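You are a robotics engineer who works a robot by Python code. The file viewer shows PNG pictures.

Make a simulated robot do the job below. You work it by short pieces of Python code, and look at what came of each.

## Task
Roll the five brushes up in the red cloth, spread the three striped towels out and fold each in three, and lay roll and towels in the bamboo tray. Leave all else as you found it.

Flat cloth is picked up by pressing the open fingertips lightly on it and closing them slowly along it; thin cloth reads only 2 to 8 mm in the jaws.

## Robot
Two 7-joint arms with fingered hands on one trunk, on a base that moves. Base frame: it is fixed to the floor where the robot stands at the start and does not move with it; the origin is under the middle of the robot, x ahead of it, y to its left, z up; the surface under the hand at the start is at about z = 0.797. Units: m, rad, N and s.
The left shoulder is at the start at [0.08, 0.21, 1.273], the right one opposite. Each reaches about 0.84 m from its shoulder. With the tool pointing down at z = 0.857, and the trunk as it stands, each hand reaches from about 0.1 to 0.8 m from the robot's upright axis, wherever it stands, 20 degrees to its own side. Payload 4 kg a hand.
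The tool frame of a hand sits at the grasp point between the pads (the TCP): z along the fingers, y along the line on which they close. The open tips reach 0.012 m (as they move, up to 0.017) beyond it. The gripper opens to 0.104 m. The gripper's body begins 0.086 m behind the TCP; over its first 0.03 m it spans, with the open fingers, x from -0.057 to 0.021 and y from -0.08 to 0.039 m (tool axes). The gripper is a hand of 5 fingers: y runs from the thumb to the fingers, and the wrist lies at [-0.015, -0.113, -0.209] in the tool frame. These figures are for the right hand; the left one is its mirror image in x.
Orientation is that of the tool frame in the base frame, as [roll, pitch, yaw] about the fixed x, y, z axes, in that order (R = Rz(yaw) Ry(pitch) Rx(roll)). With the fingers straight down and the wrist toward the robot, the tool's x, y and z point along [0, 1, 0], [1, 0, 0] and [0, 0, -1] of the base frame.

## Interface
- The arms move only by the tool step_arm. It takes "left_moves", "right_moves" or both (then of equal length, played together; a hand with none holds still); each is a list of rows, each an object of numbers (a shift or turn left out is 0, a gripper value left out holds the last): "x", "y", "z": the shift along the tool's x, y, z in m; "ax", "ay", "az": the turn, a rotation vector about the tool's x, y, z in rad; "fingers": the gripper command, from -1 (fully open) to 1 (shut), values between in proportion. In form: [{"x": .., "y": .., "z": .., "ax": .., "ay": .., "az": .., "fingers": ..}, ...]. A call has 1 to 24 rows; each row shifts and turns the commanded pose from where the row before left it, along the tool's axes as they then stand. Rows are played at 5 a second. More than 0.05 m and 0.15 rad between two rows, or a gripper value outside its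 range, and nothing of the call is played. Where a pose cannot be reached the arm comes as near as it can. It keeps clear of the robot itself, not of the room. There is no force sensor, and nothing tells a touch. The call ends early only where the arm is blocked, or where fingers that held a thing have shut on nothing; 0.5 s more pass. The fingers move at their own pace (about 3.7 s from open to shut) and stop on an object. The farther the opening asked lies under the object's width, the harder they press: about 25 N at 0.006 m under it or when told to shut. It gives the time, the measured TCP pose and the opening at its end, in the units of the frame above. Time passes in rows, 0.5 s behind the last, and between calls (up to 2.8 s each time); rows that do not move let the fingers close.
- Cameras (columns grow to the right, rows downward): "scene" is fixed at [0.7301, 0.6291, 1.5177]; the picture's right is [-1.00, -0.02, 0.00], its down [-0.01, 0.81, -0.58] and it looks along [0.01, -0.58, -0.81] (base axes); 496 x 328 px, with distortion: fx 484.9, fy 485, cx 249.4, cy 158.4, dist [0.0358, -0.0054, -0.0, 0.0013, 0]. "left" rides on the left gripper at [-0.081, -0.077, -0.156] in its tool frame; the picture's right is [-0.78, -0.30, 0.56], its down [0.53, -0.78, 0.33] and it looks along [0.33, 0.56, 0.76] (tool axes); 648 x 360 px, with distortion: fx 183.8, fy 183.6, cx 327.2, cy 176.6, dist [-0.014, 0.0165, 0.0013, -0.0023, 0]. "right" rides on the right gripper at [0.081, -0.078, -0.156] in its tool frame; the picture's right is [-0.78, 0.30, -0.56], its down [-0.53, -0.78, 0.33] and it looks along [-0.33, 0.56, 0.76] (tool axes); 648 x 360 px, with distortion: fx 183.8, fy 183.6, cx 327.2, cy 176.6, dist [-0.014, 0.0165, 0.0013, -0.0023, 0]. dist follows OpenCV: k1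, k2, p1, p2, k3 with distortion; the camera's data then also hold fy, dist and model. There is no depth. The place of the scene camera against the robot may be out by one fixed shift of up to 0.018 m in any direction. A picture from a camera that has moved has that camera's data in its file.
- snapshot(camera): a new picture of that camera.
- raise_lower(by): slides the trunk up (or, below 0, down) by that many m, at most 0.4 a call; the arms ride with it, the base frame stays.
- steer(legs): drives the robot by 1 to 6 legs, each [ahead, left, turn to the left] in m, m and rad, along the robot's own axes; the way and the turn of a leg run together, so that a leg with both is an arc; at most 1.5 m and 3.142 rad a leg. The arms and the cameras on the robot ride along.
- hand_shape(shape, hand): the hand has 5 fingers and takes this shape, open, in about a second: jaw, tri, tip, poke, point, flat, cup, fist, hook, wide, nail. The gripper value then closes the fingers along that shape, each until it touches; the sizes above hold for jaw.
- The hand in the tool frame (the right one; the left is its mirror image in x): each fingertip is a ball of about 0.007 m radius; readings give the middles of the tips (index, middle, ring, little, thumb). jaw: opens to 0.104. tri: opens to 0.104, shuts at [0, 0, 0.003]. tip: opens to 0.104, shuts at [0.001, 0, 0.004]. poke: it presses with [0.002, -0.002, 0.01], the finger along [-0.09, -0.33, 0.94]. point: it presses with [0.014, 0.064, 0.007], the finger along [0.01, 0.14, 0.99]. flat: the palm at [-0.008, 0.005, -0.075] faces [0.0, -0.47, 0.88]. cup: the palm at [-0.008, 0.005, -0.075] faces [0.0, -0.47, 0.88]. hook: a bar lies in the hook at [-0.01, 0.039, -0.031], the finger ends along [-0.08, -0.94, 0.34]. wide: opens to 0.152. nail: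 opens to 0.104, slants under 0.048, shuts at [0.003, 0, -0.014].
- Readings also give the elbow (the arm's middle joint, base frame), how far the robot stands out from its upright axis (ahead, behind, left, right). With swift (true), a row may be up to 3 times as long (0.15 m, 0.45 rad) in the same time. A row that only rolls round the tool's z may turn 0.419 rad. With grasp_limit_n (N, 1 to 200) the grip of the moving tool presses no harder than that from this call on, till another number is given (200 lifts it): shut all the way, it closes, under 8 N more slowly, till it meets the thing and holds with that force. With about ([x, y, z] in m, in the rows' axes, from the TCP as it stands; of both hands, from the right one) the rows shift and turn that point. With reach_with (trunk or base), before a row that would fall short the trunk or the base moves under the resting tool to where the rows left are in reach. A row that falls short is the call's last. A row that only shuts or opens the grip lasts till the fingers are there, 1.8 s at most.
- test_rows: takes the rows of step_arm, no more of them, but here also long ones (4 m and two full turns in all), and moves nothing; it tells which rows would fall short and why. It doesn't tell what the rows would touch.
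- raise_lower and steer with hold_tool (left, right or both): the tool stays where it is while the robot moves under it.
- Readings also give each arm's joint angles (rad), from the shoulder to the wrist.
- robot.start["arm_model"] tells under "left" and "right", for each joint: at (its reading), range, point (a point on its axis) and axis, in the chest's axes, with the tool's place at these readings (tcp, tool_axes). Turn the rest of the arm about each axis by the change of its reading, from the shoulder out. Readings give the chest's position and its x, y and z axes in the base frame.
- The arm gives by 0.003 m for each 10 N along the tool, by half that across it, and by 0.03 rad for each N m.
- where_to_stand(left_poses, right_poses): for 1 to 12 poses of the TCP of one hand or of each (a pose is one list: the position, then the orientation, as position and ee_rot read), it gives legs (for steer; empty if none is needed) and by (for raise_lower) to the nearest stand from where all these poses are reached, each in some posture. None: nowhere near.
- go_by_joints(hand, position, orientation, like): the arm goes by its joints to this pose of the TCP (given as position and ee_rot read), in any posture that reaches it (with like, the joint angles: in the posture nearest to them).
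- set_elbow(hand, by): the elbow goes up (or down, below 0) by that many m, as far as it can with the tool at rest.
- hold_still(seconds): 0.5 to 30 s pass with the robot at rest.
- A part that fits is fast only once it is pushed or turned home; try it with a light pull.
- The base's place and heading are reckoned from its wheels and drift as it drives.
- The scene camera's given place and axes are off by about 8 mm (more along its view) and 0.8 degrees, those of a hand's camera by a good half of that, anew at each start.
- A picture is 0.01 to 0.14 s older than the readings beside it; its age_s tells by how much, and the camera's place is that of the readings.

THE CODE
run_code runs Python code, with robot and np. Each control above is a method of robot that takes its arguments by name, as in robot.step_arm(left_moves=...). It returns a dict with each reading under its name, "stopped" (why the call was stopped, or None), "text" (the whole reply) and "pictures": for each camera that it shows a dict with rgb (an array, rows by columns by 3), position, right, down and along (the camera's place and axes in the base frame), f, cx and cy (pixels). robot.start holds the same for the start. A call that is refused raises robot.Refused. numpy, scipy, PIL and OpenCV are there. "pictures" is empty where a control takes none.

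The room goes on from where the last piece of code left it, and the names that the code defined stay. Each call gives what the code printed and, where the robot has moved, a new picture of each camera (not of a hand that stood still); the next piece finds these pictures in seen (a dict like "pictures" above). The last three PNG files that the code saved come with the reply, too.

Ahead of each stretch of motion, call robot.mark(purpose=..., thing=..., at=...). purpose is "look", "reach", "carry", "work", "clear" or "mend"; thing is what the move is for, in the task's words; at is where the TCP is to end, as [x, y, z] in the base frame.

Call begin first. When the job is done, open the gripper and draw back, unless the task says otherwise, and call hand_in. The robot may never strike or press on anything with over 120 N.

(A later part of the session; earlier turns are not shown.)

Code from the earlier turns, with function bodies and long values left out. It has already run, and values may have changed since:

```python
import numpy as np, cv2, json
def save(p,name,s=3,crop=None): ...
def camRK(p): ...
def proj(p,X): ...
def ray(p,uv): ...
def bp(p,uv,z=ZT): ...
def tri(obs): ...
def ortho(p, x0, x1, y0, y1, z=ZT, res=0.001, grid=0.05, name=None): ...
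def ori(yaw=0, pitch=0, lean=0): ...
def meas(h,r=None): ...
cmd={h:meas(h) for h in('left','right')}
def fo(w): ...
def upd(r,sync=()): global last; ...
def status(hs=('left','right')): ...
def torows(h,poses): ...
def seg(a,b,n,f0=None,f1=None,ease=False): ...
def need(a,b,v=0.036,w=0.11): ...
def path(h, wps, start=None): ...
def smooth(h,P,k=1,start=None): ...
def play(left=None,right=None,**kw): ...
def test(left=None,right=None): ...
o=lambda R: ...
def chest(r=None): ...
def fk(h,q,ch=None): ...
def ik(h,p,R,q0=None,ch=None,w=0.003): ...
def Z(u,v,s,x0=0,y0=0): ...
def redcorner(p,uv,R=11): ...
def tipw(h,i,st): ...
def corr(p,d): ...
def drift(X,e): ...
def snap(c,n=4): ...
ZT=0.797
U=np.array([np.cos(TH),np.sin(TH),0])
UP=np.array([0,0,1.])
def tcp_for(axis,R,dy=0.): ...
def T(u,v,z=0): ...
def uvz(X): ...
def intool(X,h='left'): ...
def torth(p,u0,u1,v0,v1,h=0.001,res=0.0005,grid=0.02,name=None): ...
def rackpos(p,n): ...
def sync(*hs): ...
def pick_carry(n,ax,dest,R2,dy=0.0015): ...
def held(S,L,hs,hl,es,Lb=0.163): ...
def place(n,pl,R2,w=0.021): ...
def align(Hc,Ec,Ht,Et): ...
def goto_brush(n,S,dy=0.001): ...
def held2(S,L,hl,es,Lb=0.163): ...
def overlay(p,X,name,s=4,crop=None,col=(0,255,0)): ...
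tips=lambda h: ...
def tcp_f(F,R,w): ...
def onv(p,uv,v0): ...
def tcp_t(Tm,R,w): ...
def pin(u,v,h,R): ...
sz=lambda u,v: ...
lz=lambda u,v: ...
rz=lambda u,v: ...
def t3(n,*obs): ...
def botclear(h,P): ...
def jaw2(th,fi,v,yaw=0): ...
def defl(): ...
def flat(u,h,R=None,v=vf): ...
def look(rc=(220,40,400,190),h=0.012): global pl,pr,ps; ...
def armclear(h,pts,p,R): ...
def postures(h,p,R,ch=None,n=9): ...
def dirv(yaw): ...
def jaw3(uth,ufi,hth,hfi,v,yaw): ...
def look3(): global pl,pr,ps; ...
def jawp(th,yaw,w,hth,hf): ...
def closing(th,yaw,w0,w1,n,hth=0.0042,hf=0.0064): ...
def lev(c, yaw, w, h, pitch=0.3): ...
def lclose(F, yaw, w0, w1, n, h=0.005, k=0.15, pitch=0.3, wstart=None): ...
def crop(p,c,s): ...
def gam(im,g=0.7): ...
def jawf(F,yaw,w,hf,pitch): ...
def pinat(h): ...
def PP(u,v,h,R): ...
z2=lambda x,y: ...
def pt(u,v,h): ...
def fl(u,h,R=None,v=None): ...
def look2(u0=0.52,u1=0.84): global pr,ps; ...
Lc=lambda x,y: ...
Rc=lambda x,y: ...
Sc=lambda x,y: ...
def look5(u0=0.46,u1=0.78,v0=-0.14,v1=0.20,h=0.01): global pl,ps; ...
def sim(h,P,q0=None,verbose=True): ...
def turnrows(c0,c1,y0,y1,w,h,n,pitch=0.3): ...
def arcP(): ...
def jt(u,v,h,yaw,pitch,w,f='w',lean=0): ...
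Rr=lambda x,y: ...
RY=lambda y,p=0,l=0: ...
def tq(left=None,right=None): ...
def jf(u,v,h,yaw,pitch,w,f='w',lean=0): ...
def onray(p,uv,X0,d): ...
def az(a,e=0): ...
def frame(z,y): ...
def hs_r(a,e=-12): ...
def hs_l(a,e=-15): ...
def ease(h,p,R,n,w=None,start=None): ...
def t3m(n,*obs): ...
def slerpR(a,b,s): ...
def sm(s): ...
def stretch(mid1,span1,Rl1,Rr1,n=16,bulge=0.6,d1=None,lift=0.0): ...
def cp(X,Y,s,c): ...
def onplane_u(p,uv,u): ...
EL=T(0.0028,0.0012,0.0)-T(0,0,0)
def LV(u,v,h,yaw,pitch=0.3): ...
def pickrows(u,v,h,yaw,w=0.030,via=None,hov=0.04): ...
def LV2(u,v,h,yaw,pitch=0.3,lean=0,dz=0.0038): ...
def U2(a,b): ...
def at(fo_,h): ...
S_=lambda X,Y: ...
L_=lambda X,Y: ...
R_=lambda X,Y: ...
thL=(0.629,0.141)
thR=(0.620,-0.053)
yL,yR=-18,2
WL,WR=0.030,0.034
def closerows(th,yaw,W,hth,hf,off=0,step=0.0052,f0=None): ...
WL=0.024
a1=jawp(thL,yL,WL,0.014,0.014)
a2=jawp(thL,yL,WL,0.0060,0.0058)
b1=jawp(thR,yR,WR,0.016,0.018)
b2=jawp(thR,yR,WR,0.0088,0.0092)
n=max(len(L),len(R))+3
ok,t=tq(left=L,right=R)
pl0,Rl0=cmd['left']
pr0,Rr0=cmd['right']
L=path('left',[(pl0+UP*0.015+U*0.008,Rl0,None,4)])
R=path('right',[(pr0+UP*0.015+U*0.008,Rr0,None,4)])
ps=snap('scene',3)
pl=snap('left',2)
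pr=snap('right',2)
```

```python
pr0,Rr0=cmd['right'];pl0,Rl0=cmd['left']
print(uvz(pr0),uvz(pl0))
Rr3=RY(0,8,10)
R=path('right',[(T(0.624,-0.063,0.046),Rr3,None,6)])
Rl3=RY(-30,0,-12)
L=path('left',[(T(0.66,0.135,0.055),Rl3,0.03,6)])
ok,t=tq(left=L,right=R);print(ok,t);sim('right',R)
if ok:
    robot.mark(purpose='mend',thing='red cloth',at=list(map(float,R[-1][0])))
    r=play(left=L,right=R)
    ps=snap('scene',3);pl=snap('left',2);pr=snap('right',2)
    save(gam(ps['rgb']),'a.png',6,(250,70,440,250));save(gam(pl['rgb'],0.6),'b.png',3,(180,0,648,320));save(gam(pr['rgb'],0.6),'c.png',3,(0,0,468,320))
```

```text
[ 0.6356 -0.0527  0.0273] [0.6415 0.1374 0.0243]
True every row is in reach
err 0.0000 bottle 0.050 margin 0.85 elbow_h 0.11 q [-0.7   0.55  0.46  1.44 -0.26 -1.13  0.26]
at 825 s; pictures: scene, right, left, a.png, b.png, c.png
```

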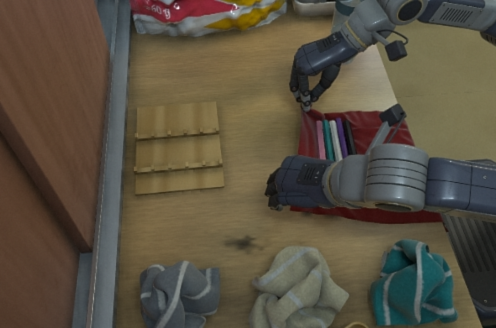

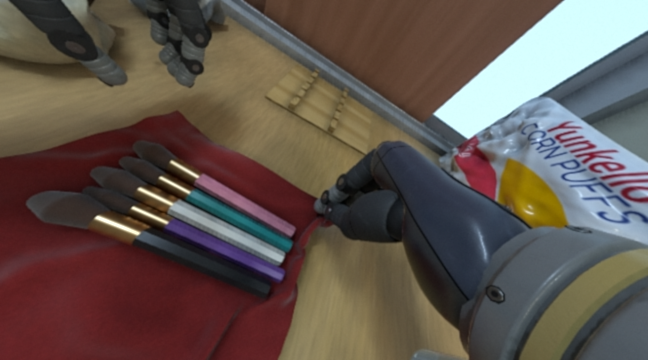

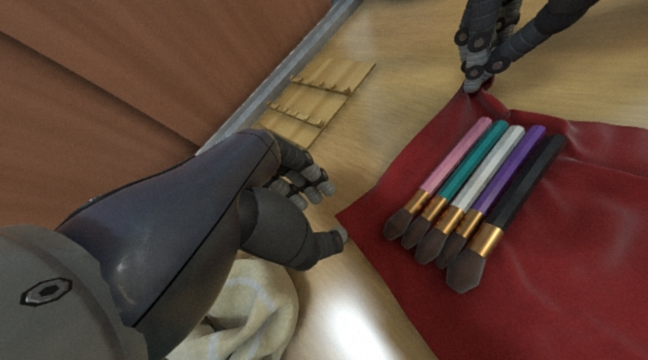

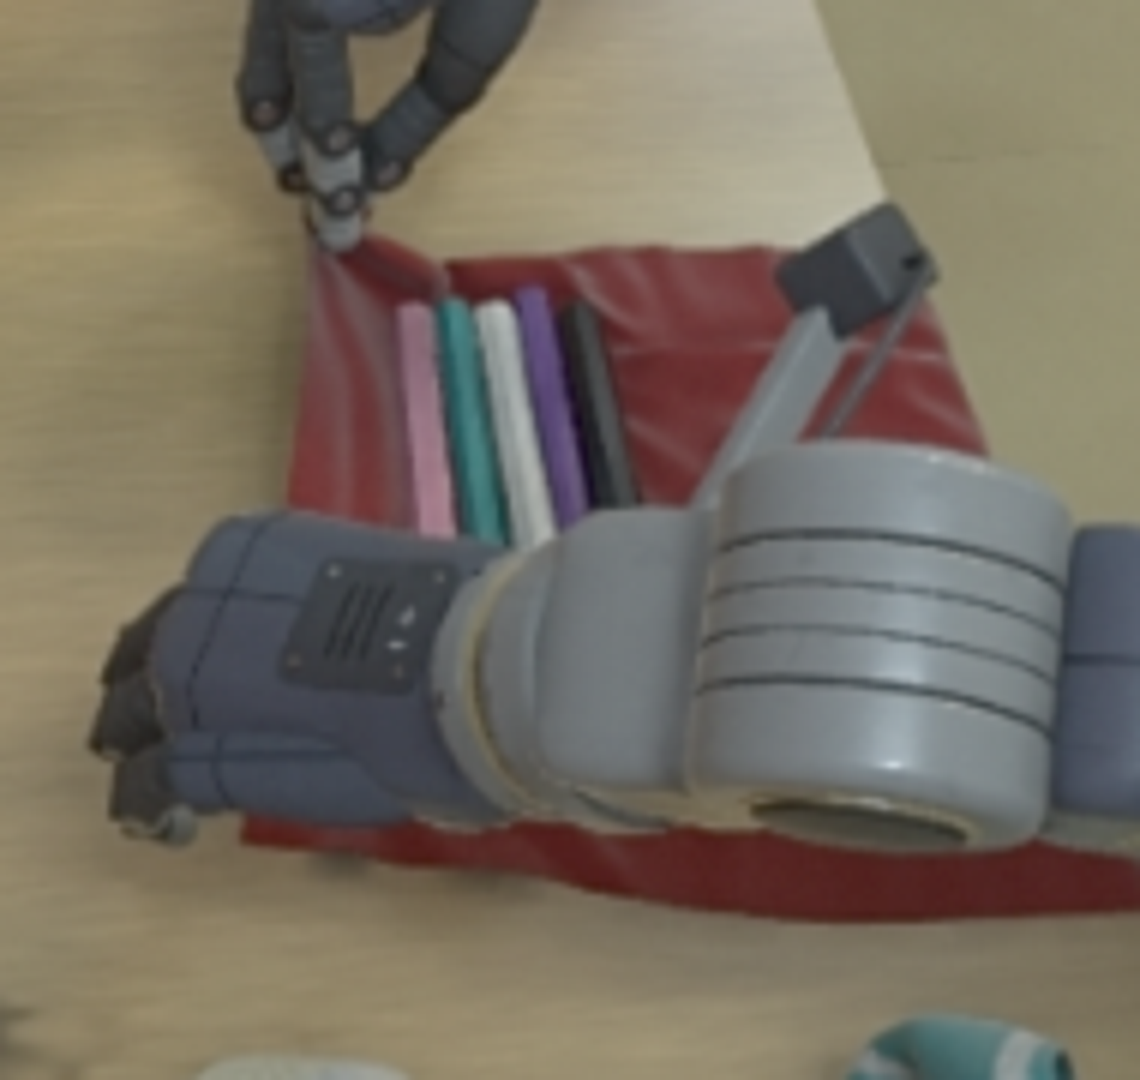

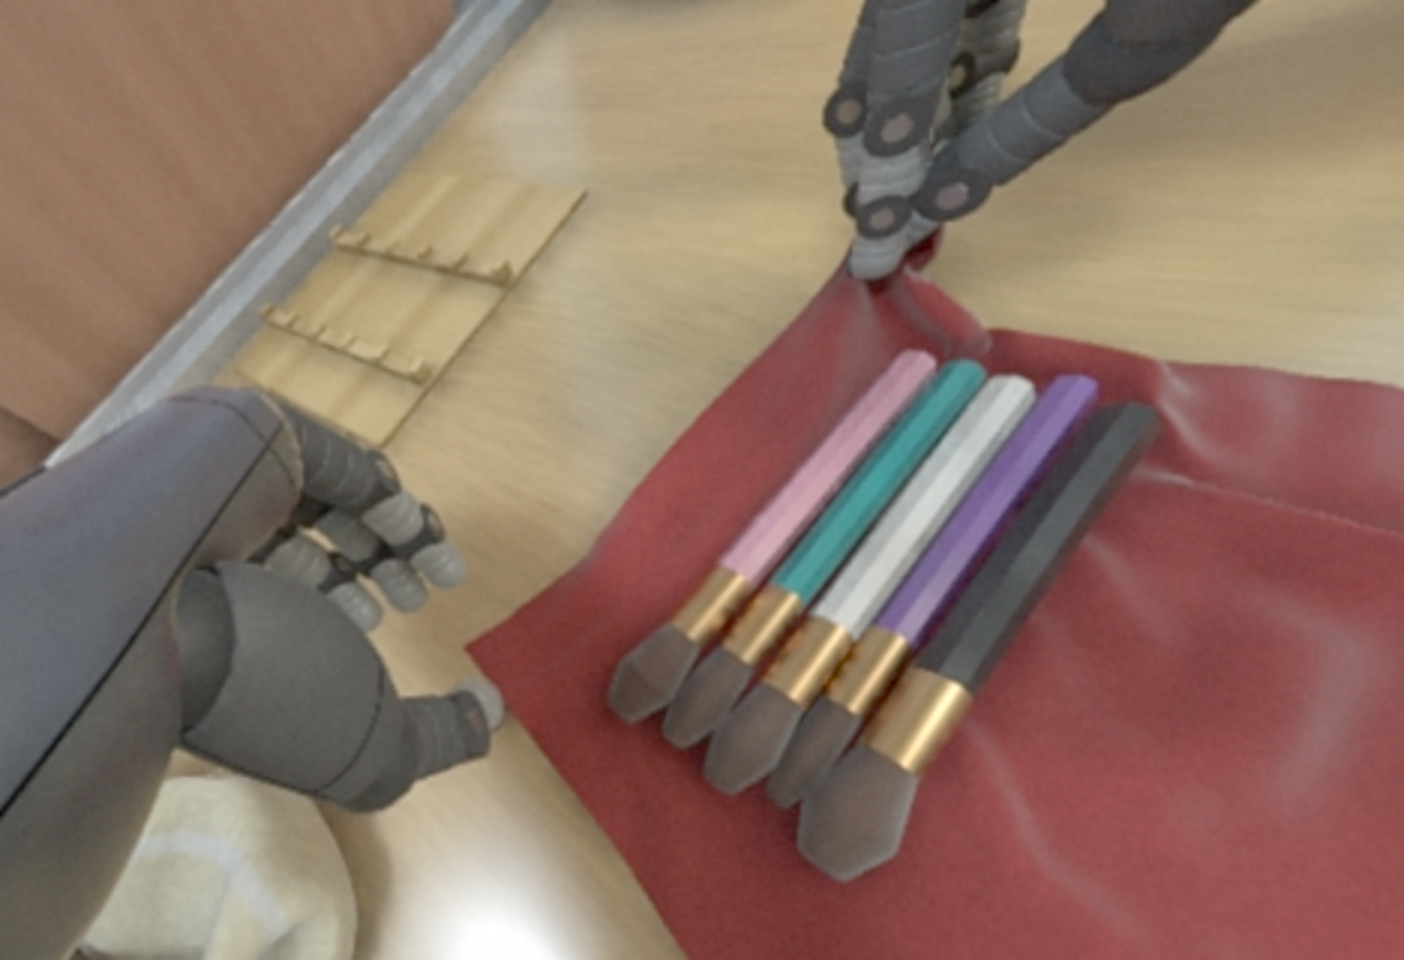

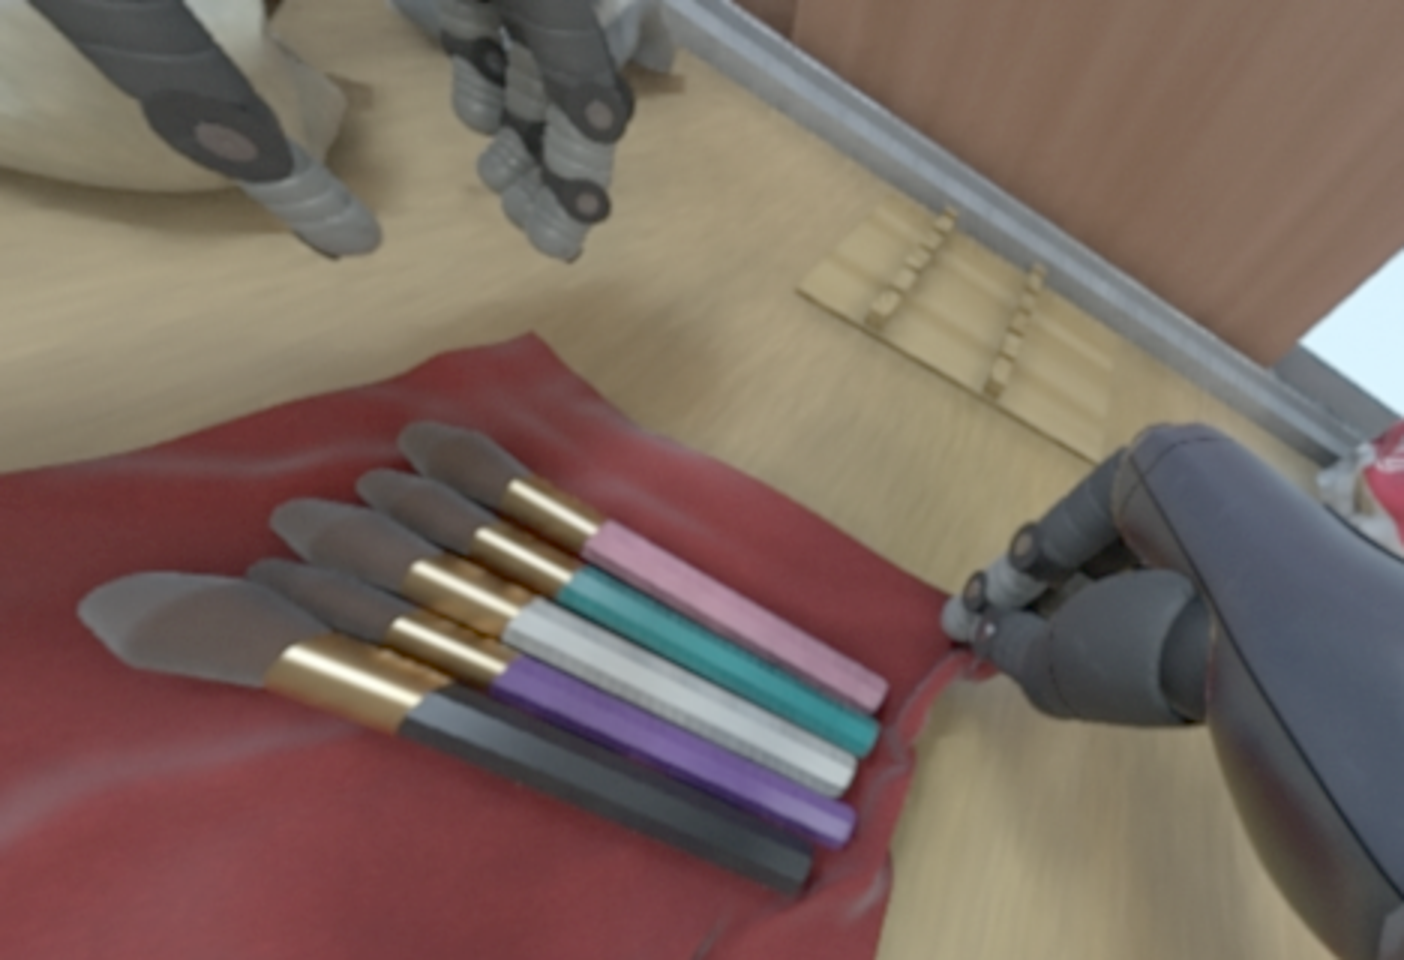

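```python
def curve3(pa,A,pb,Bp,n=400):
    Bp=np.array(Bp,float);t=np.linspace(0,len(Bp)-1,n);Q=np.c_[np.interp(t,range(len(Bp)),Bp[:,0]),np.interp(t,range(len(Bp)),Bp[:,1])]
    cb,vb=ray(pb,Q);vb=vb/np.linalg.norm(vb,axis=1)[:,None];out=[]
    for a in A:
        ca,va=ray(pa,a);va=va[0]/np.linalg.norm(va[0]);nn=np.cross(va,vb);d=np.abs(nn@(cb-ca))/np.linalg.norm(nn,axis=1);i=d.argmin()
        X,e=tri([(pa,a),(pb,Q[i])]);out.append(np.r_[uvz(X),d[i]])
    return np.round(out,3)
El=[cp(x,y,3,(180,0)) for x,y in [(466,648),(520,610),(580,567),(605,530),(650,477),(700,417),(760,355),(810,305),(845,258)]]
Er=[cp(x,y,3,(0,0)) for x,y in [(533,333),(570,370),(625,415),(665,441),(715,457),(790,503),(860,548),(915,583),(950,600)]]
Es=[cp(x,y,6,(250,70)) for x,y in [(286,508),(290,450),(296,390),(304,320),(310,260),(305,215)]]
print(curve3(pl,El,pr,Er));print(curve3(ps,Es,pl,El))
L_=lambda X,Y:(pl,cp(X,Y,3,(180,0)));R_=lambda X,Y:(pr,cp(X,Y,3,(0,0)))
t3m('FL',L_(466,648),R_(533,333),(ps,cp(239,843,6,(250,70))))
t3m('pink tip',L_(620,710),R_(400,440));t3m('pink tail',L_(918,358),R_(878,697));t3m('black tip',L_(830,865),R_(85,607));t3m('black tail',L_(1138,415),R_(803,878));t3m('pink fj',L_(688,635),R_(505,488))
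print([uvz(x).round(4).tolist() for x in tips('right')])
```

```text
[[ 0.681  0.137  0.001  0.001]
 [ 0.666  0.113  0.012  0.   ]
 [ 0.652  0.09   0.026  0.   ]
 [ 0.659  0.067  0.008  0.   ]
 [ 0.651  0.047  0.025  0.   ]
 [ 0.65   0.014  0.021  0.   ]
 [ 0.644 -0.018  0.024  0.   ]
 [ 0.638 -0.04   0.03   0.   ]
 [ 0.632 -0.05   0.042  0.003]]
[[ 0.654  0.031  0.015  0.   ]
 [ 0.65   0.013  0.021  0.   ]
 [ 0.646 -0.006  0.025  0.   ]
 [ 0.64  -0.029  0.03   0.   ]
 [ 0.636 -0.048  0.037  0.   ]
 [ 0.636 -0.063  0.035  0.006]]
FL [0.681 0.137 0.001] [1.3 0.3 1.6]
pink tip [0.615 0.123 0.01 ] [1.8 1.8]
pink tail [ 0.601 -0.044  0.012] [0. 0.]
black tip [0.551 0.123 0.012] [1.3 1.3]
black tail [ 0.545 -0.044  0.007] [0.1 0.1]
pink fj [0.611 0.089 0.016] [0.5 0.5]
[[0.6261, -0.0546, 0.0423], [0.6252, -0.074, 0.0402], [0.6233, -0.0906, 0.0407], [0.6256, -0.1079, 0.0492], [0.6264, -0.0626, 0.046]]
at 825 s; pictures: none, as the robot has not moved
```

```python
def fpose(F,R,w,k=1):
    # middle fingertip centre of the left hand at table point F
    return T(*F)-R@np.array([0.011,w/2+0.0068,0.004])-EL
def lowtips(p,R,w,h='left'):
    sg=-1 if h=='left' else 1
    return [uvz(p+(EL if h=='left' else 0)+R@np.array([sg*x,y,z])).round(3).tolist() for x,y,z in([0.006,w/2+0.007,0.004],[-0.011,w/2+0.007,0.004],[-0.028,w/2+0.008,0],[0,-w/2-0.008,0.003])]
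for (ly,lp,ll),(ry,rp,rl) in [((-20,-22,-10),(0,35,8)),((-25,-22,-12),(0,25,10)),((-30,-25,-12),(0,40,8)),((-15,-22,-15),(0,35,8))]:
    Rl4=RY(ly,lp,ll);Rr4=RY(ry,rp,rl);w=0.035
    R=path('right',[(T(0.616,-0.063,0.052),Rr4,None,6)])
    L=path('left',[(fpose((0.69,0.05,0.04),Rl4,w),Rl4,w,6),(fpose((0.68,0.025,0.0075),Rl4,w),Rl4,None,3),(fpose((0.648,0.028,0.0075),Rl4,w),Rl4,None,3),(fpose((0.652,0.13,0.0075),Rl4,w),Rl4,None,8)])
    print((ly,lp,ll),(ry,rp,rl),tq(left=L,right=R));sim('right',R);print(lowtips(L[11][0],Rl4,w),lowtips(L[-1][0],Rl4,w))
```

```text
(-20, -22, -10) (0, 35, 8) (True, 'every row is in reach')
err 0.0000 bottle 0.056 margin 0.96 elbow_h 0.08 q [-0.86  0.23  0.45  1.56 -0.62 -0.58  0.66]
[[0.643, 0.012, 0.01], [0.648, 0.028, 0.007], [0.655, 0.044, 0.008], [0.602, 0.033, 0.029]] [[0.647, 0.114, 0.01], [0.652, 0.13, 0.007], [0.659, 0.146, 0.008], [0.606, 0.135, 0.029]]
(-25, -22, -12) (0, 25, 10) (True, 'every row is in reach')
err 0.0000 bottle 0.053 margin 0.93 elbow_h 0.08 q [-0.79  0.32  0.44  1.57 -0.36 -0.78  0.41]
[[0.642, 0.012, 0.011], [0.648, 0.028, 0.007], [0.657, 0.043, 0.007], [0.603, 0.037, 0.029]] [[0.646, 0.114, 0.011], [0.652, 0.13, 0.007], [0.661, 0.145, 0.007], [0.607, 0.139, 0.029]]
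(-30, -25, -12) (0, 40, 8) (True, 'every row is in reach')
err 0.0000 bottle 0.057 margin 0.97 elbow_h 0.08 q [-0.9   0.19  0.47  1.54 -0.81 -0.47  0.85]
[[0.641, 0.013, 0.011], [0.648, 0.028, 0.007], [0.658, 0.042, 0.007], [0.605, 0.041, 0.032]] [[0.645, 0.115, 0.011], [0.652, 0.13, 0.007], [0.662, 0.144, 0.007], [0.609, 0.143, 0.032]]
(-15, -22, -15) (0, 35, 8) (True, 'every row is in reach')
err 0.0000 bottle 0.056 margin 0.96 elbow_h 0.08 q [-0.86  0.23  0.45  1.56 -0.62 -0.58  0.66]
[[0.646, 0.012, 0.012], [0.648, 0.028, 0.007], [0.653, 0.045, 0.007], [0.602, 0.03, 0.03]] [[0.65, 0.114, 0.012], [0.652, 0.13, 0.007], [0.657, 0.147, 0.007], [0.606, 0.132, 0.03]]
at 825 s; pictures: scene
```

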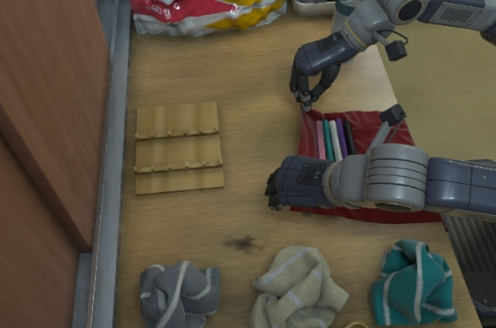

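```python
Rl4=RY(-15,-26,-10);Rr4=RY(0,30,8);w=0.04
R=path('right',[(T(0.617,-0.063,0.051),Rr4,None,6)])
L=smooth('left',path('left',[(fpose((0.69,0.05,0.035),Rl4,w),Rl4,w,6),(fpose((0.68,0.024,0.0072),Rl4,w),Rl4,None,3),(fpose((0.646,0.024,0.0068),Rl4,w),Rl4,None,3),(fpose((0.649,0.08,0.0068),Rl4,w),Rl4,None,5)]),1)
ok,t=tq(left=L,right=R);print(ok,t)
if ok:
    robot.mark(purpose='reach',thing='red cloth',at=list(map(float,L[-1][0])))
    r=play(left=L,right=R)
    status(['left']);print([uvz(x).round(4).tolist() for x in tips('left')])
    ps=snap('scene',3);pl=snap('left',2);pr=snap('right',2)
    save(gam(ps['rgb']),'a.png',6,(250,70,440,250));save(gam(pl['rgb'],0.6),'b.png',3,(180,0,648,320));save(gam(pr['rgb'],0.6),'c.png',3,(0,0,468,320))
```

```text
True every row is in reach
left p [0.613  0.1475 0.8227] err mm [2.7 2.9 1.9] rot [-0.4 -0.3 -0.1] open 0.0387 elbow [0.328, 0.32, 1.064] q [0.386, 1.227, -1.344, 0.883, 1.264, -1.288, 0.281]
t 828.3 stopped None chest [0.0394, -0.0489, 1.1699]
[[0.6459, 0.0652, 0.0118], [0.6492, 0.0812, 0.0085], [0.6542, 0.0982, 0.0092], [0.6639, 0.1124, 0.0168], [0.5989, 0.083, 0.0346]]
at 828 s; pictures: scene, right, left, a.png, b.png, c.png
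```

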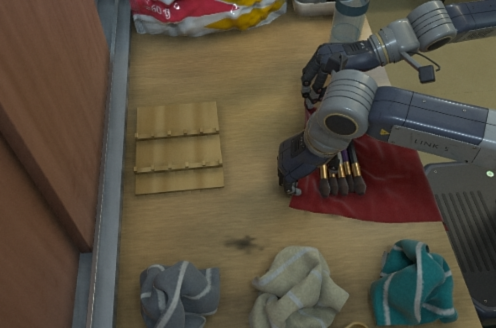

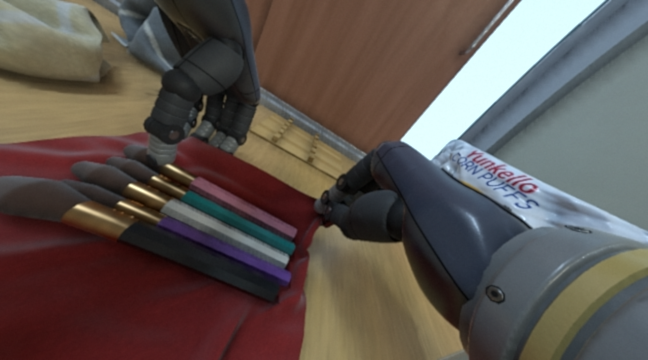

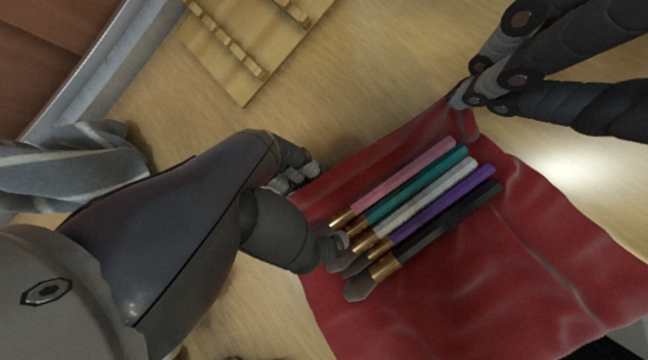

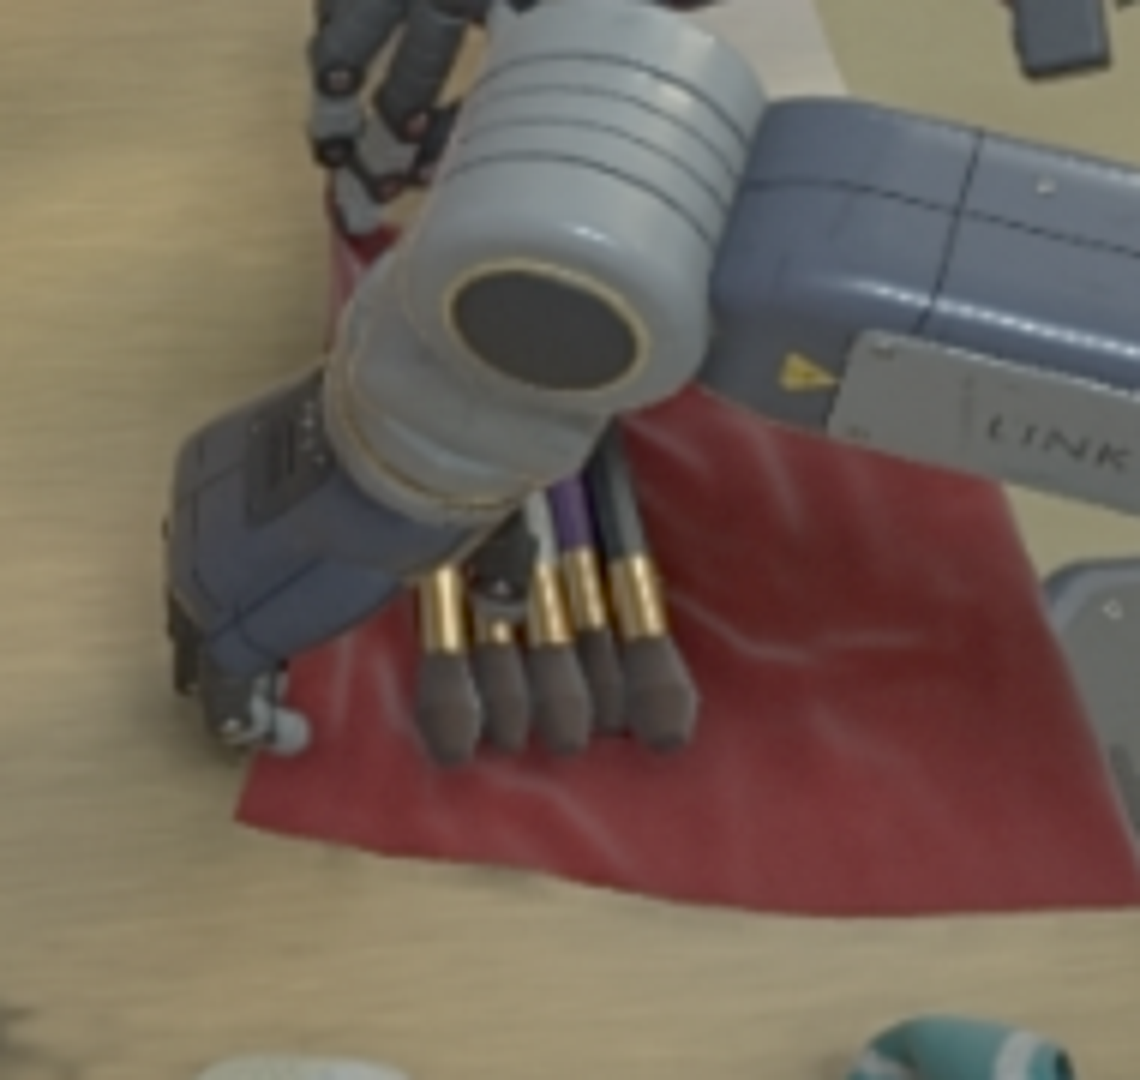

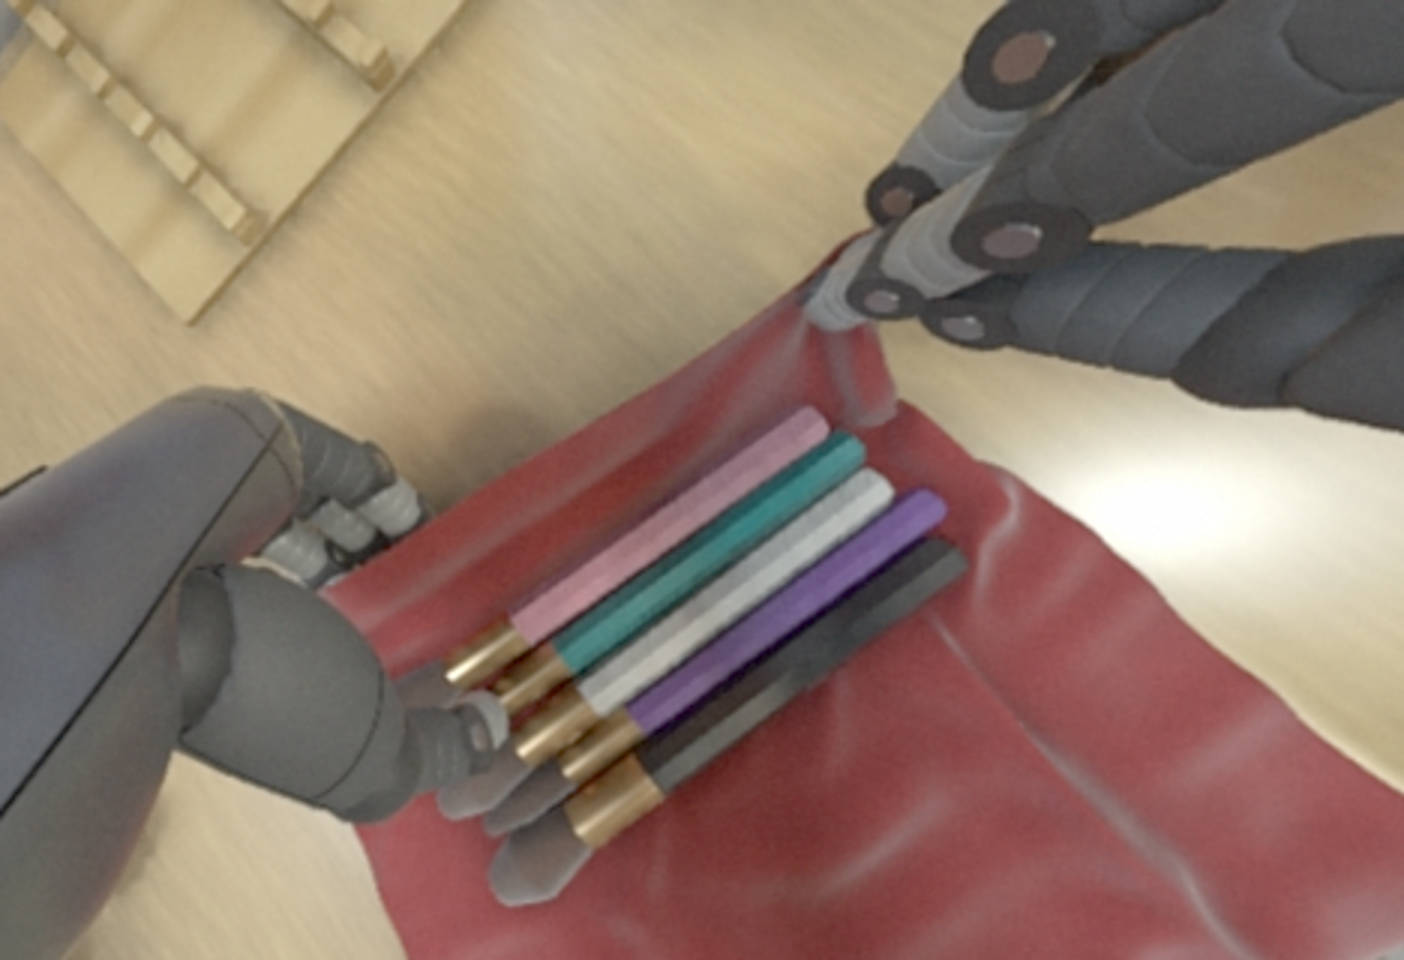

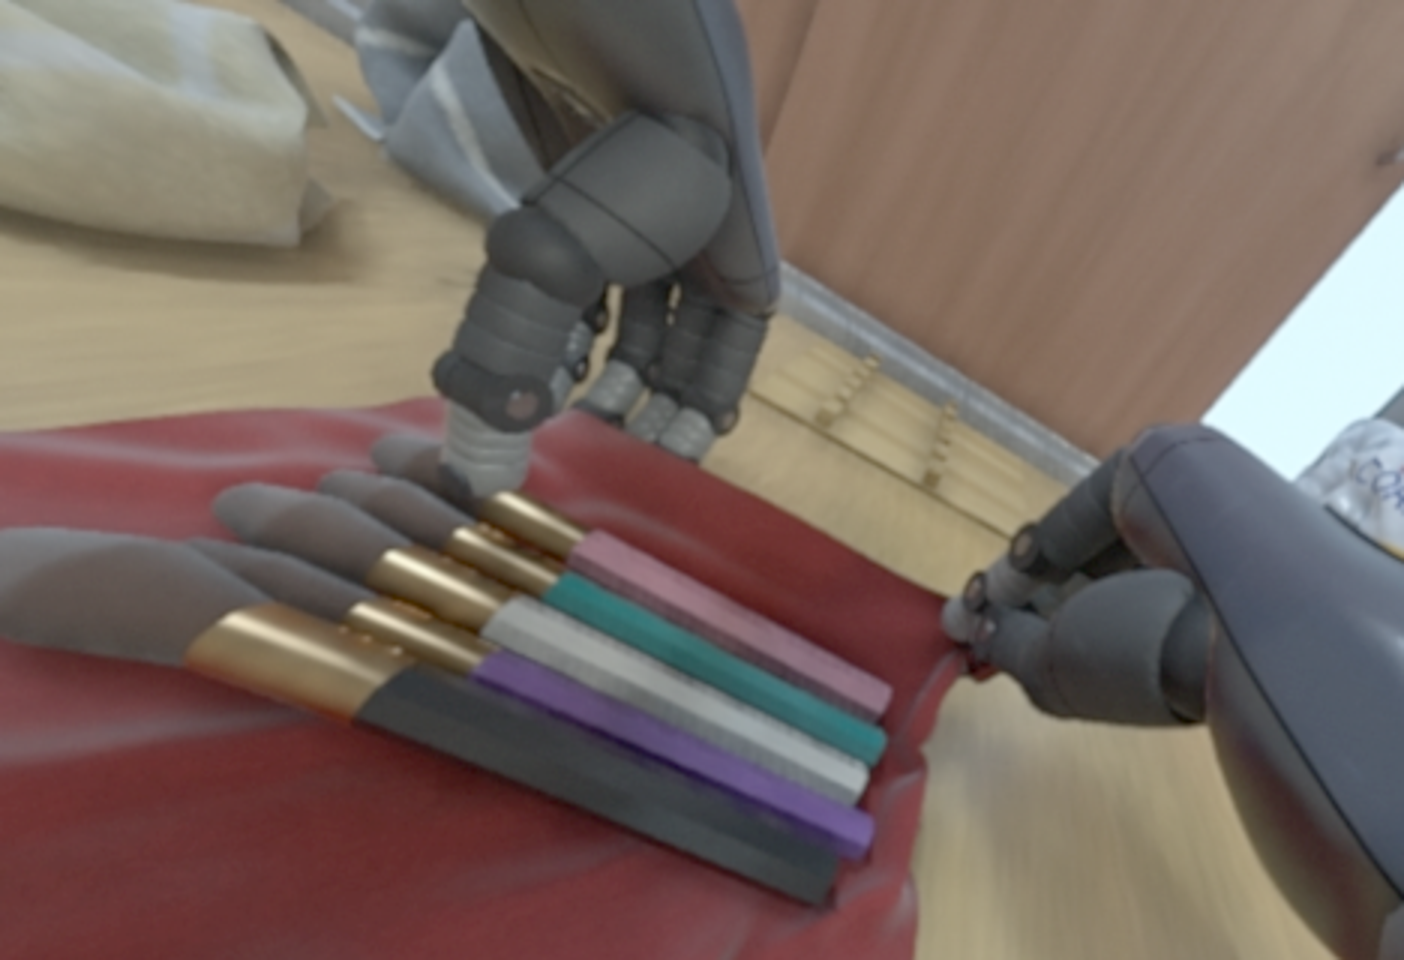

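```python
print('corner',uvz(bp(ps,cp(235,820,6,(250,70)),ZT+0.003)).round(3))
F=(0.655,0.116,0.0115)
L=path('left',[(fpose((0.652,0.105,0.008),Rl4,w),Rl4,None,3),(fpose(F,Rl4,w),Rl4,None,2)])
ww=w
while ww>0.0005:
    ww=max(ww-0.0052,0);Rk=slerpR(Rl4,RY(-15,-18,-8),1-ww/w);L.append((fpose(F,Rk,ww),Rk,fo(ww) if ww>0.0125 else 1.0))
L+=[L[-1]]*2
ok,t=tq(left=L);print(ok,t)
if ok:
    robot.mark(purpose='reach',thing='red cloth',at=list(map(float,L[-1][0])))
    r=play(left=L,grasp_limit_n=15)
    status(['left']);print([uvz(x).round(4).tolist() for x in tips('left')])
    ps=snap('scene',3);pl=snap('left',2);pr=snap('right',2)
    save(gam(ps['rgb']),'a.png',6,(250,70,440,250));save(gam(pl['rgb'],0.6),'b.png',3,(180,0,648,320));save(gam(pr['rgb'],0.6),'c.png',3,(0,0,468,320))
```

```text
corner [0.682 0.129 0.003]
True every row is in reach
left p [0.6319 0.1802 0.8179] err mm [3.1 1.8 2.1] rot [-0.3 -0.3 -0.4] open 0.0 elbow [0.311, 0.34, 1.059] q [0.478, 1.201, -1.36, 0.937, 1.21, -1.159, 0.227]
t 831.8 stopped None chest [0.0394, -0.0491, 1.1708]
[[0.6515, 0.1028, 0.0148], [0.6507, 0.1167, 0.0147], [0.6541, 0.1345, 0.0173], [0.6621, 0.1498, 0.0256], [0.6425, 0.1105, 0.0176]]
at 833 s; pictures: scene, left, a.png, b.png, c.png
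```

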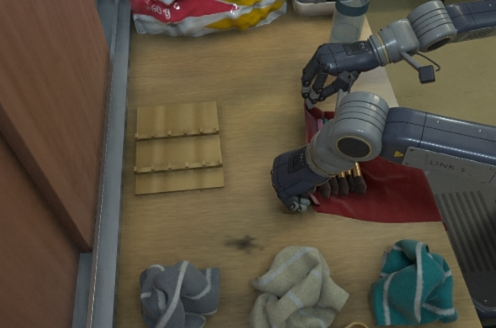

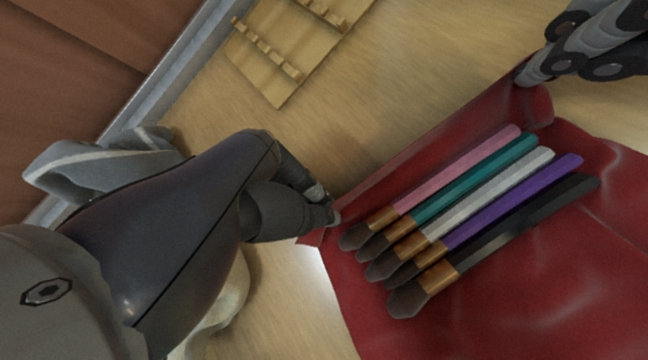

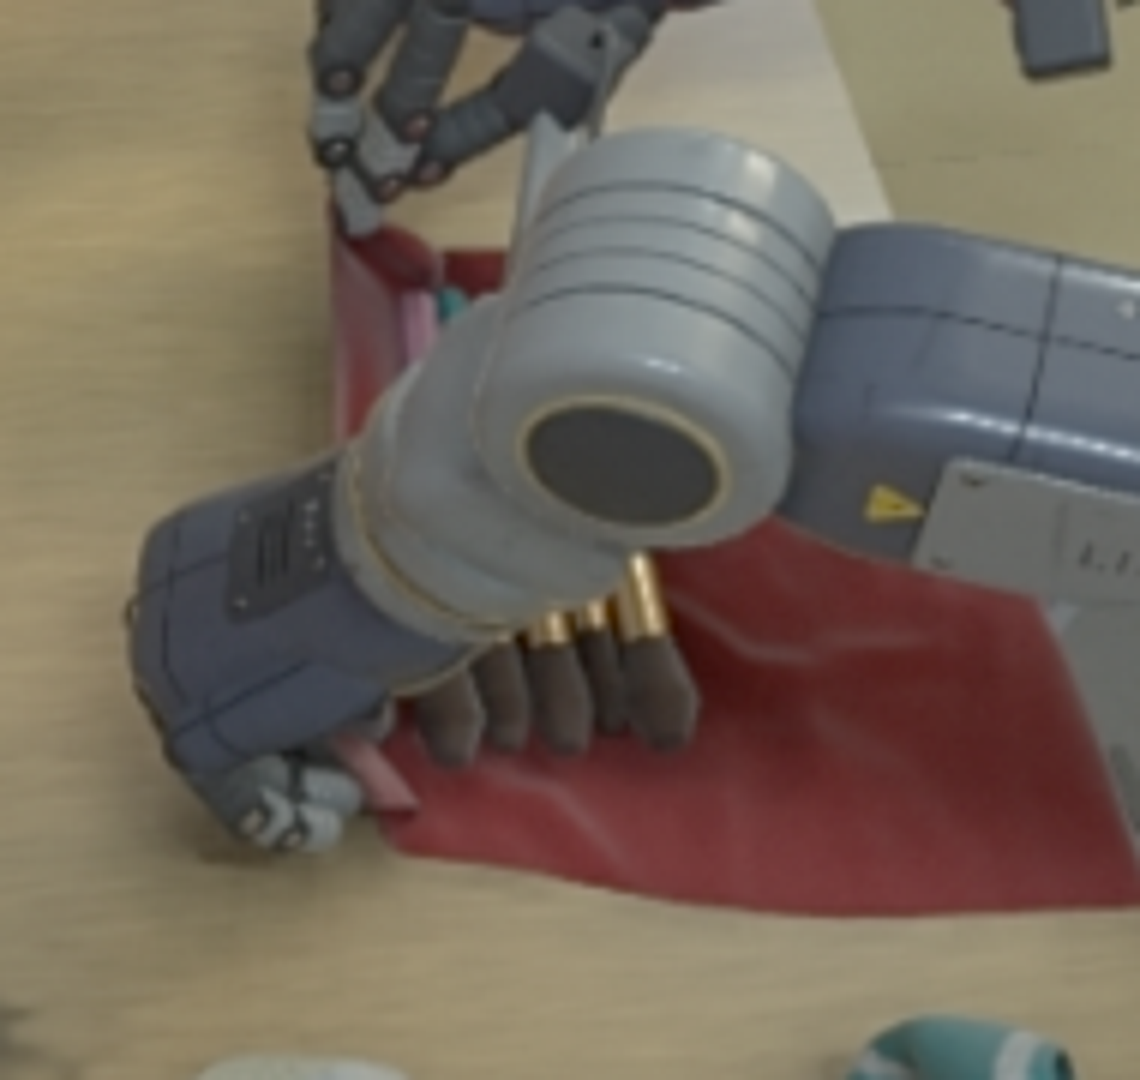

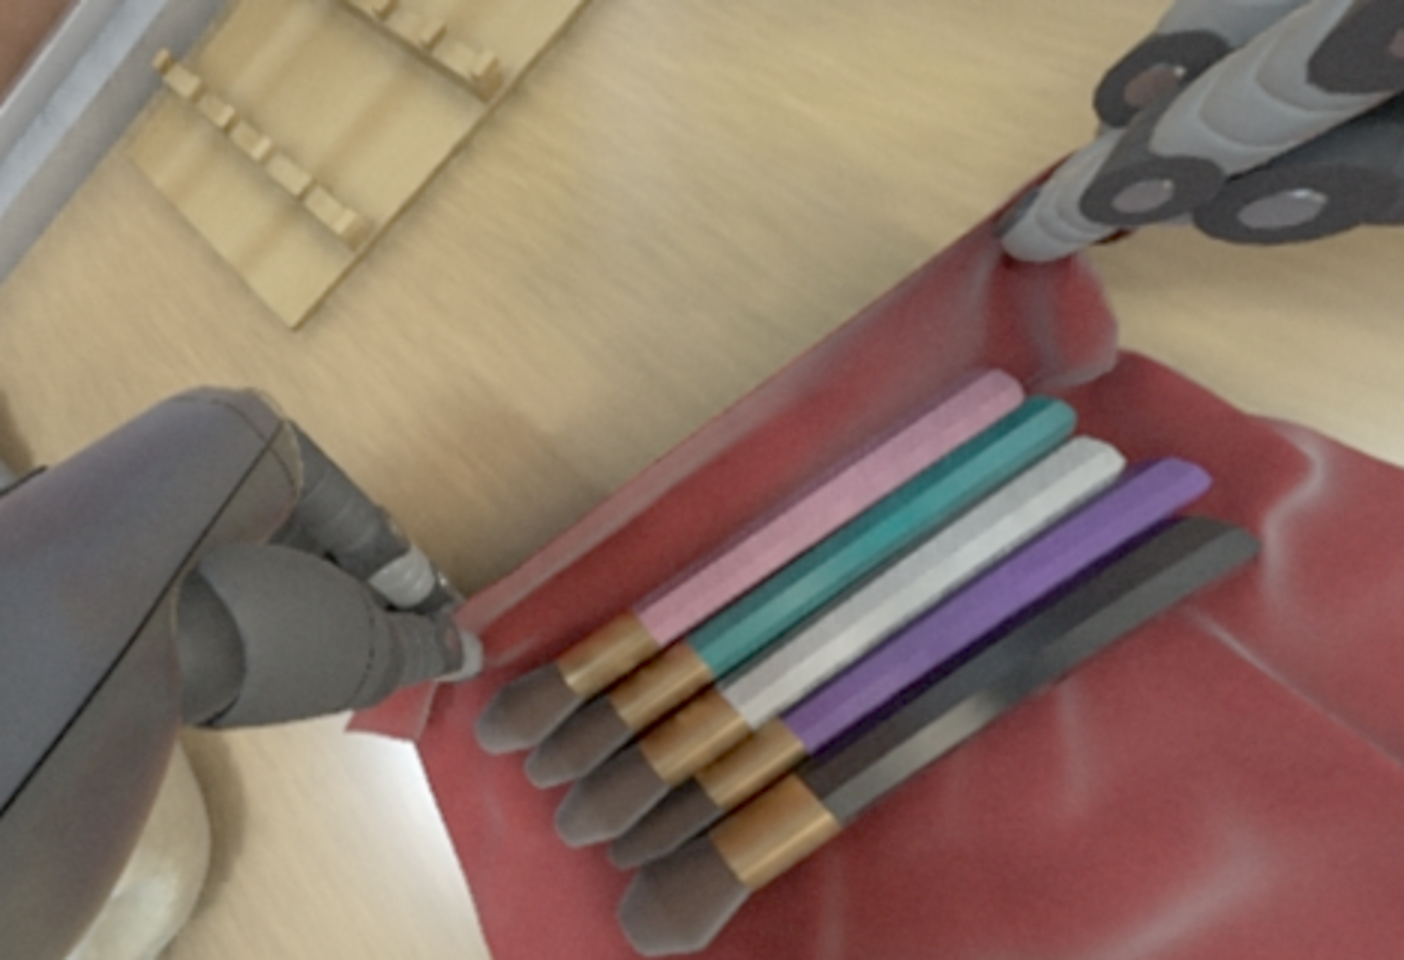

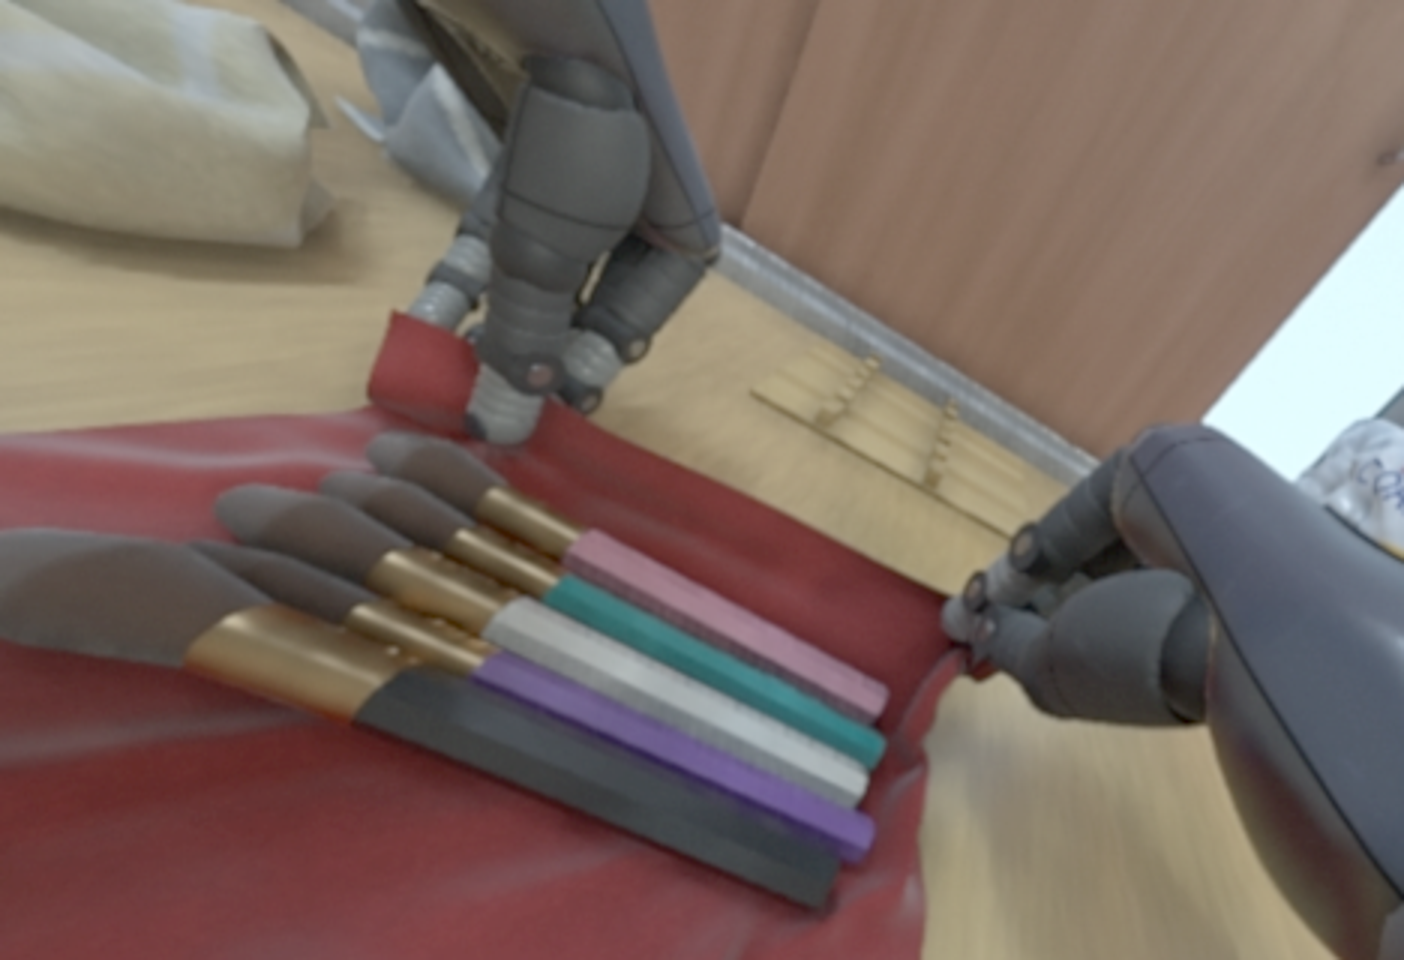

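```python
Rl5=RY(-18,0,-10);Rr5=RY(0,15,10)
L=path('left',[(T(0.648,0.113,0.042)-EL,slerpR(cmd['left'][1],Rl5,0.5),None,5),(T(0.668,0.117,0.072)-EL,Rl5,None,9)])
R=path('right',[(T(0.627,-0.064,0.056),slerpR(cmd['right'][1],Rr5,0.5),None,5),(T(0.660,-0.063,0.082),Rr5,None,9)])
print([round(np.linalg.norm(a[0]+EL-b[0]),3) for a,b in zip(L,R)],np.linalg.norm(meas('left')[0]-meas('right')[0]))
ok,t=tq(left=L,right=R);print(ok,t);sim('right',R)
def look3(cs=(250,70,460,250)):
    global ps,pl,pr
    ps=snap('scene',3);pl=snap('left',2);pr=snap('right',2)
    save(gam(ps['rgb']),'a.png',6,cs);save(gam(pl['rgb'],0.6),'b.png',3,(180,40,648,360));save(gam(pr['rgb'],0.6),'c.png',3,(0,40,468,360))
if ok:
    robot.mark(purpose='work',thing='red cloth',at=list(map(float,L[-1][0])))
    r=play(left=L,right=R)
    look3()
```

```text
[np.float64(0.176), np.float64(0.177), np.float64(0.177), np.float64(0.178), np.float64(0.179), np.float64(0.179), np.float64(0.179), np.float64(0.179), np.float64(0.179), np.float64(0.18), np.float64(0.18), np.float64(0.18), np.float64(0.18), np.float64(0.18)] 0.17621296774074263
True every row is in reach
err 0.0000 bottle 0.047 margin 0.97 elbow_h 0.08 q [-0.66  0.61  0.44  1.4  -0.28 -1.04  0.23]
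at 840 s; pictures: scene, right, left, a.png, b.png, c.png
```

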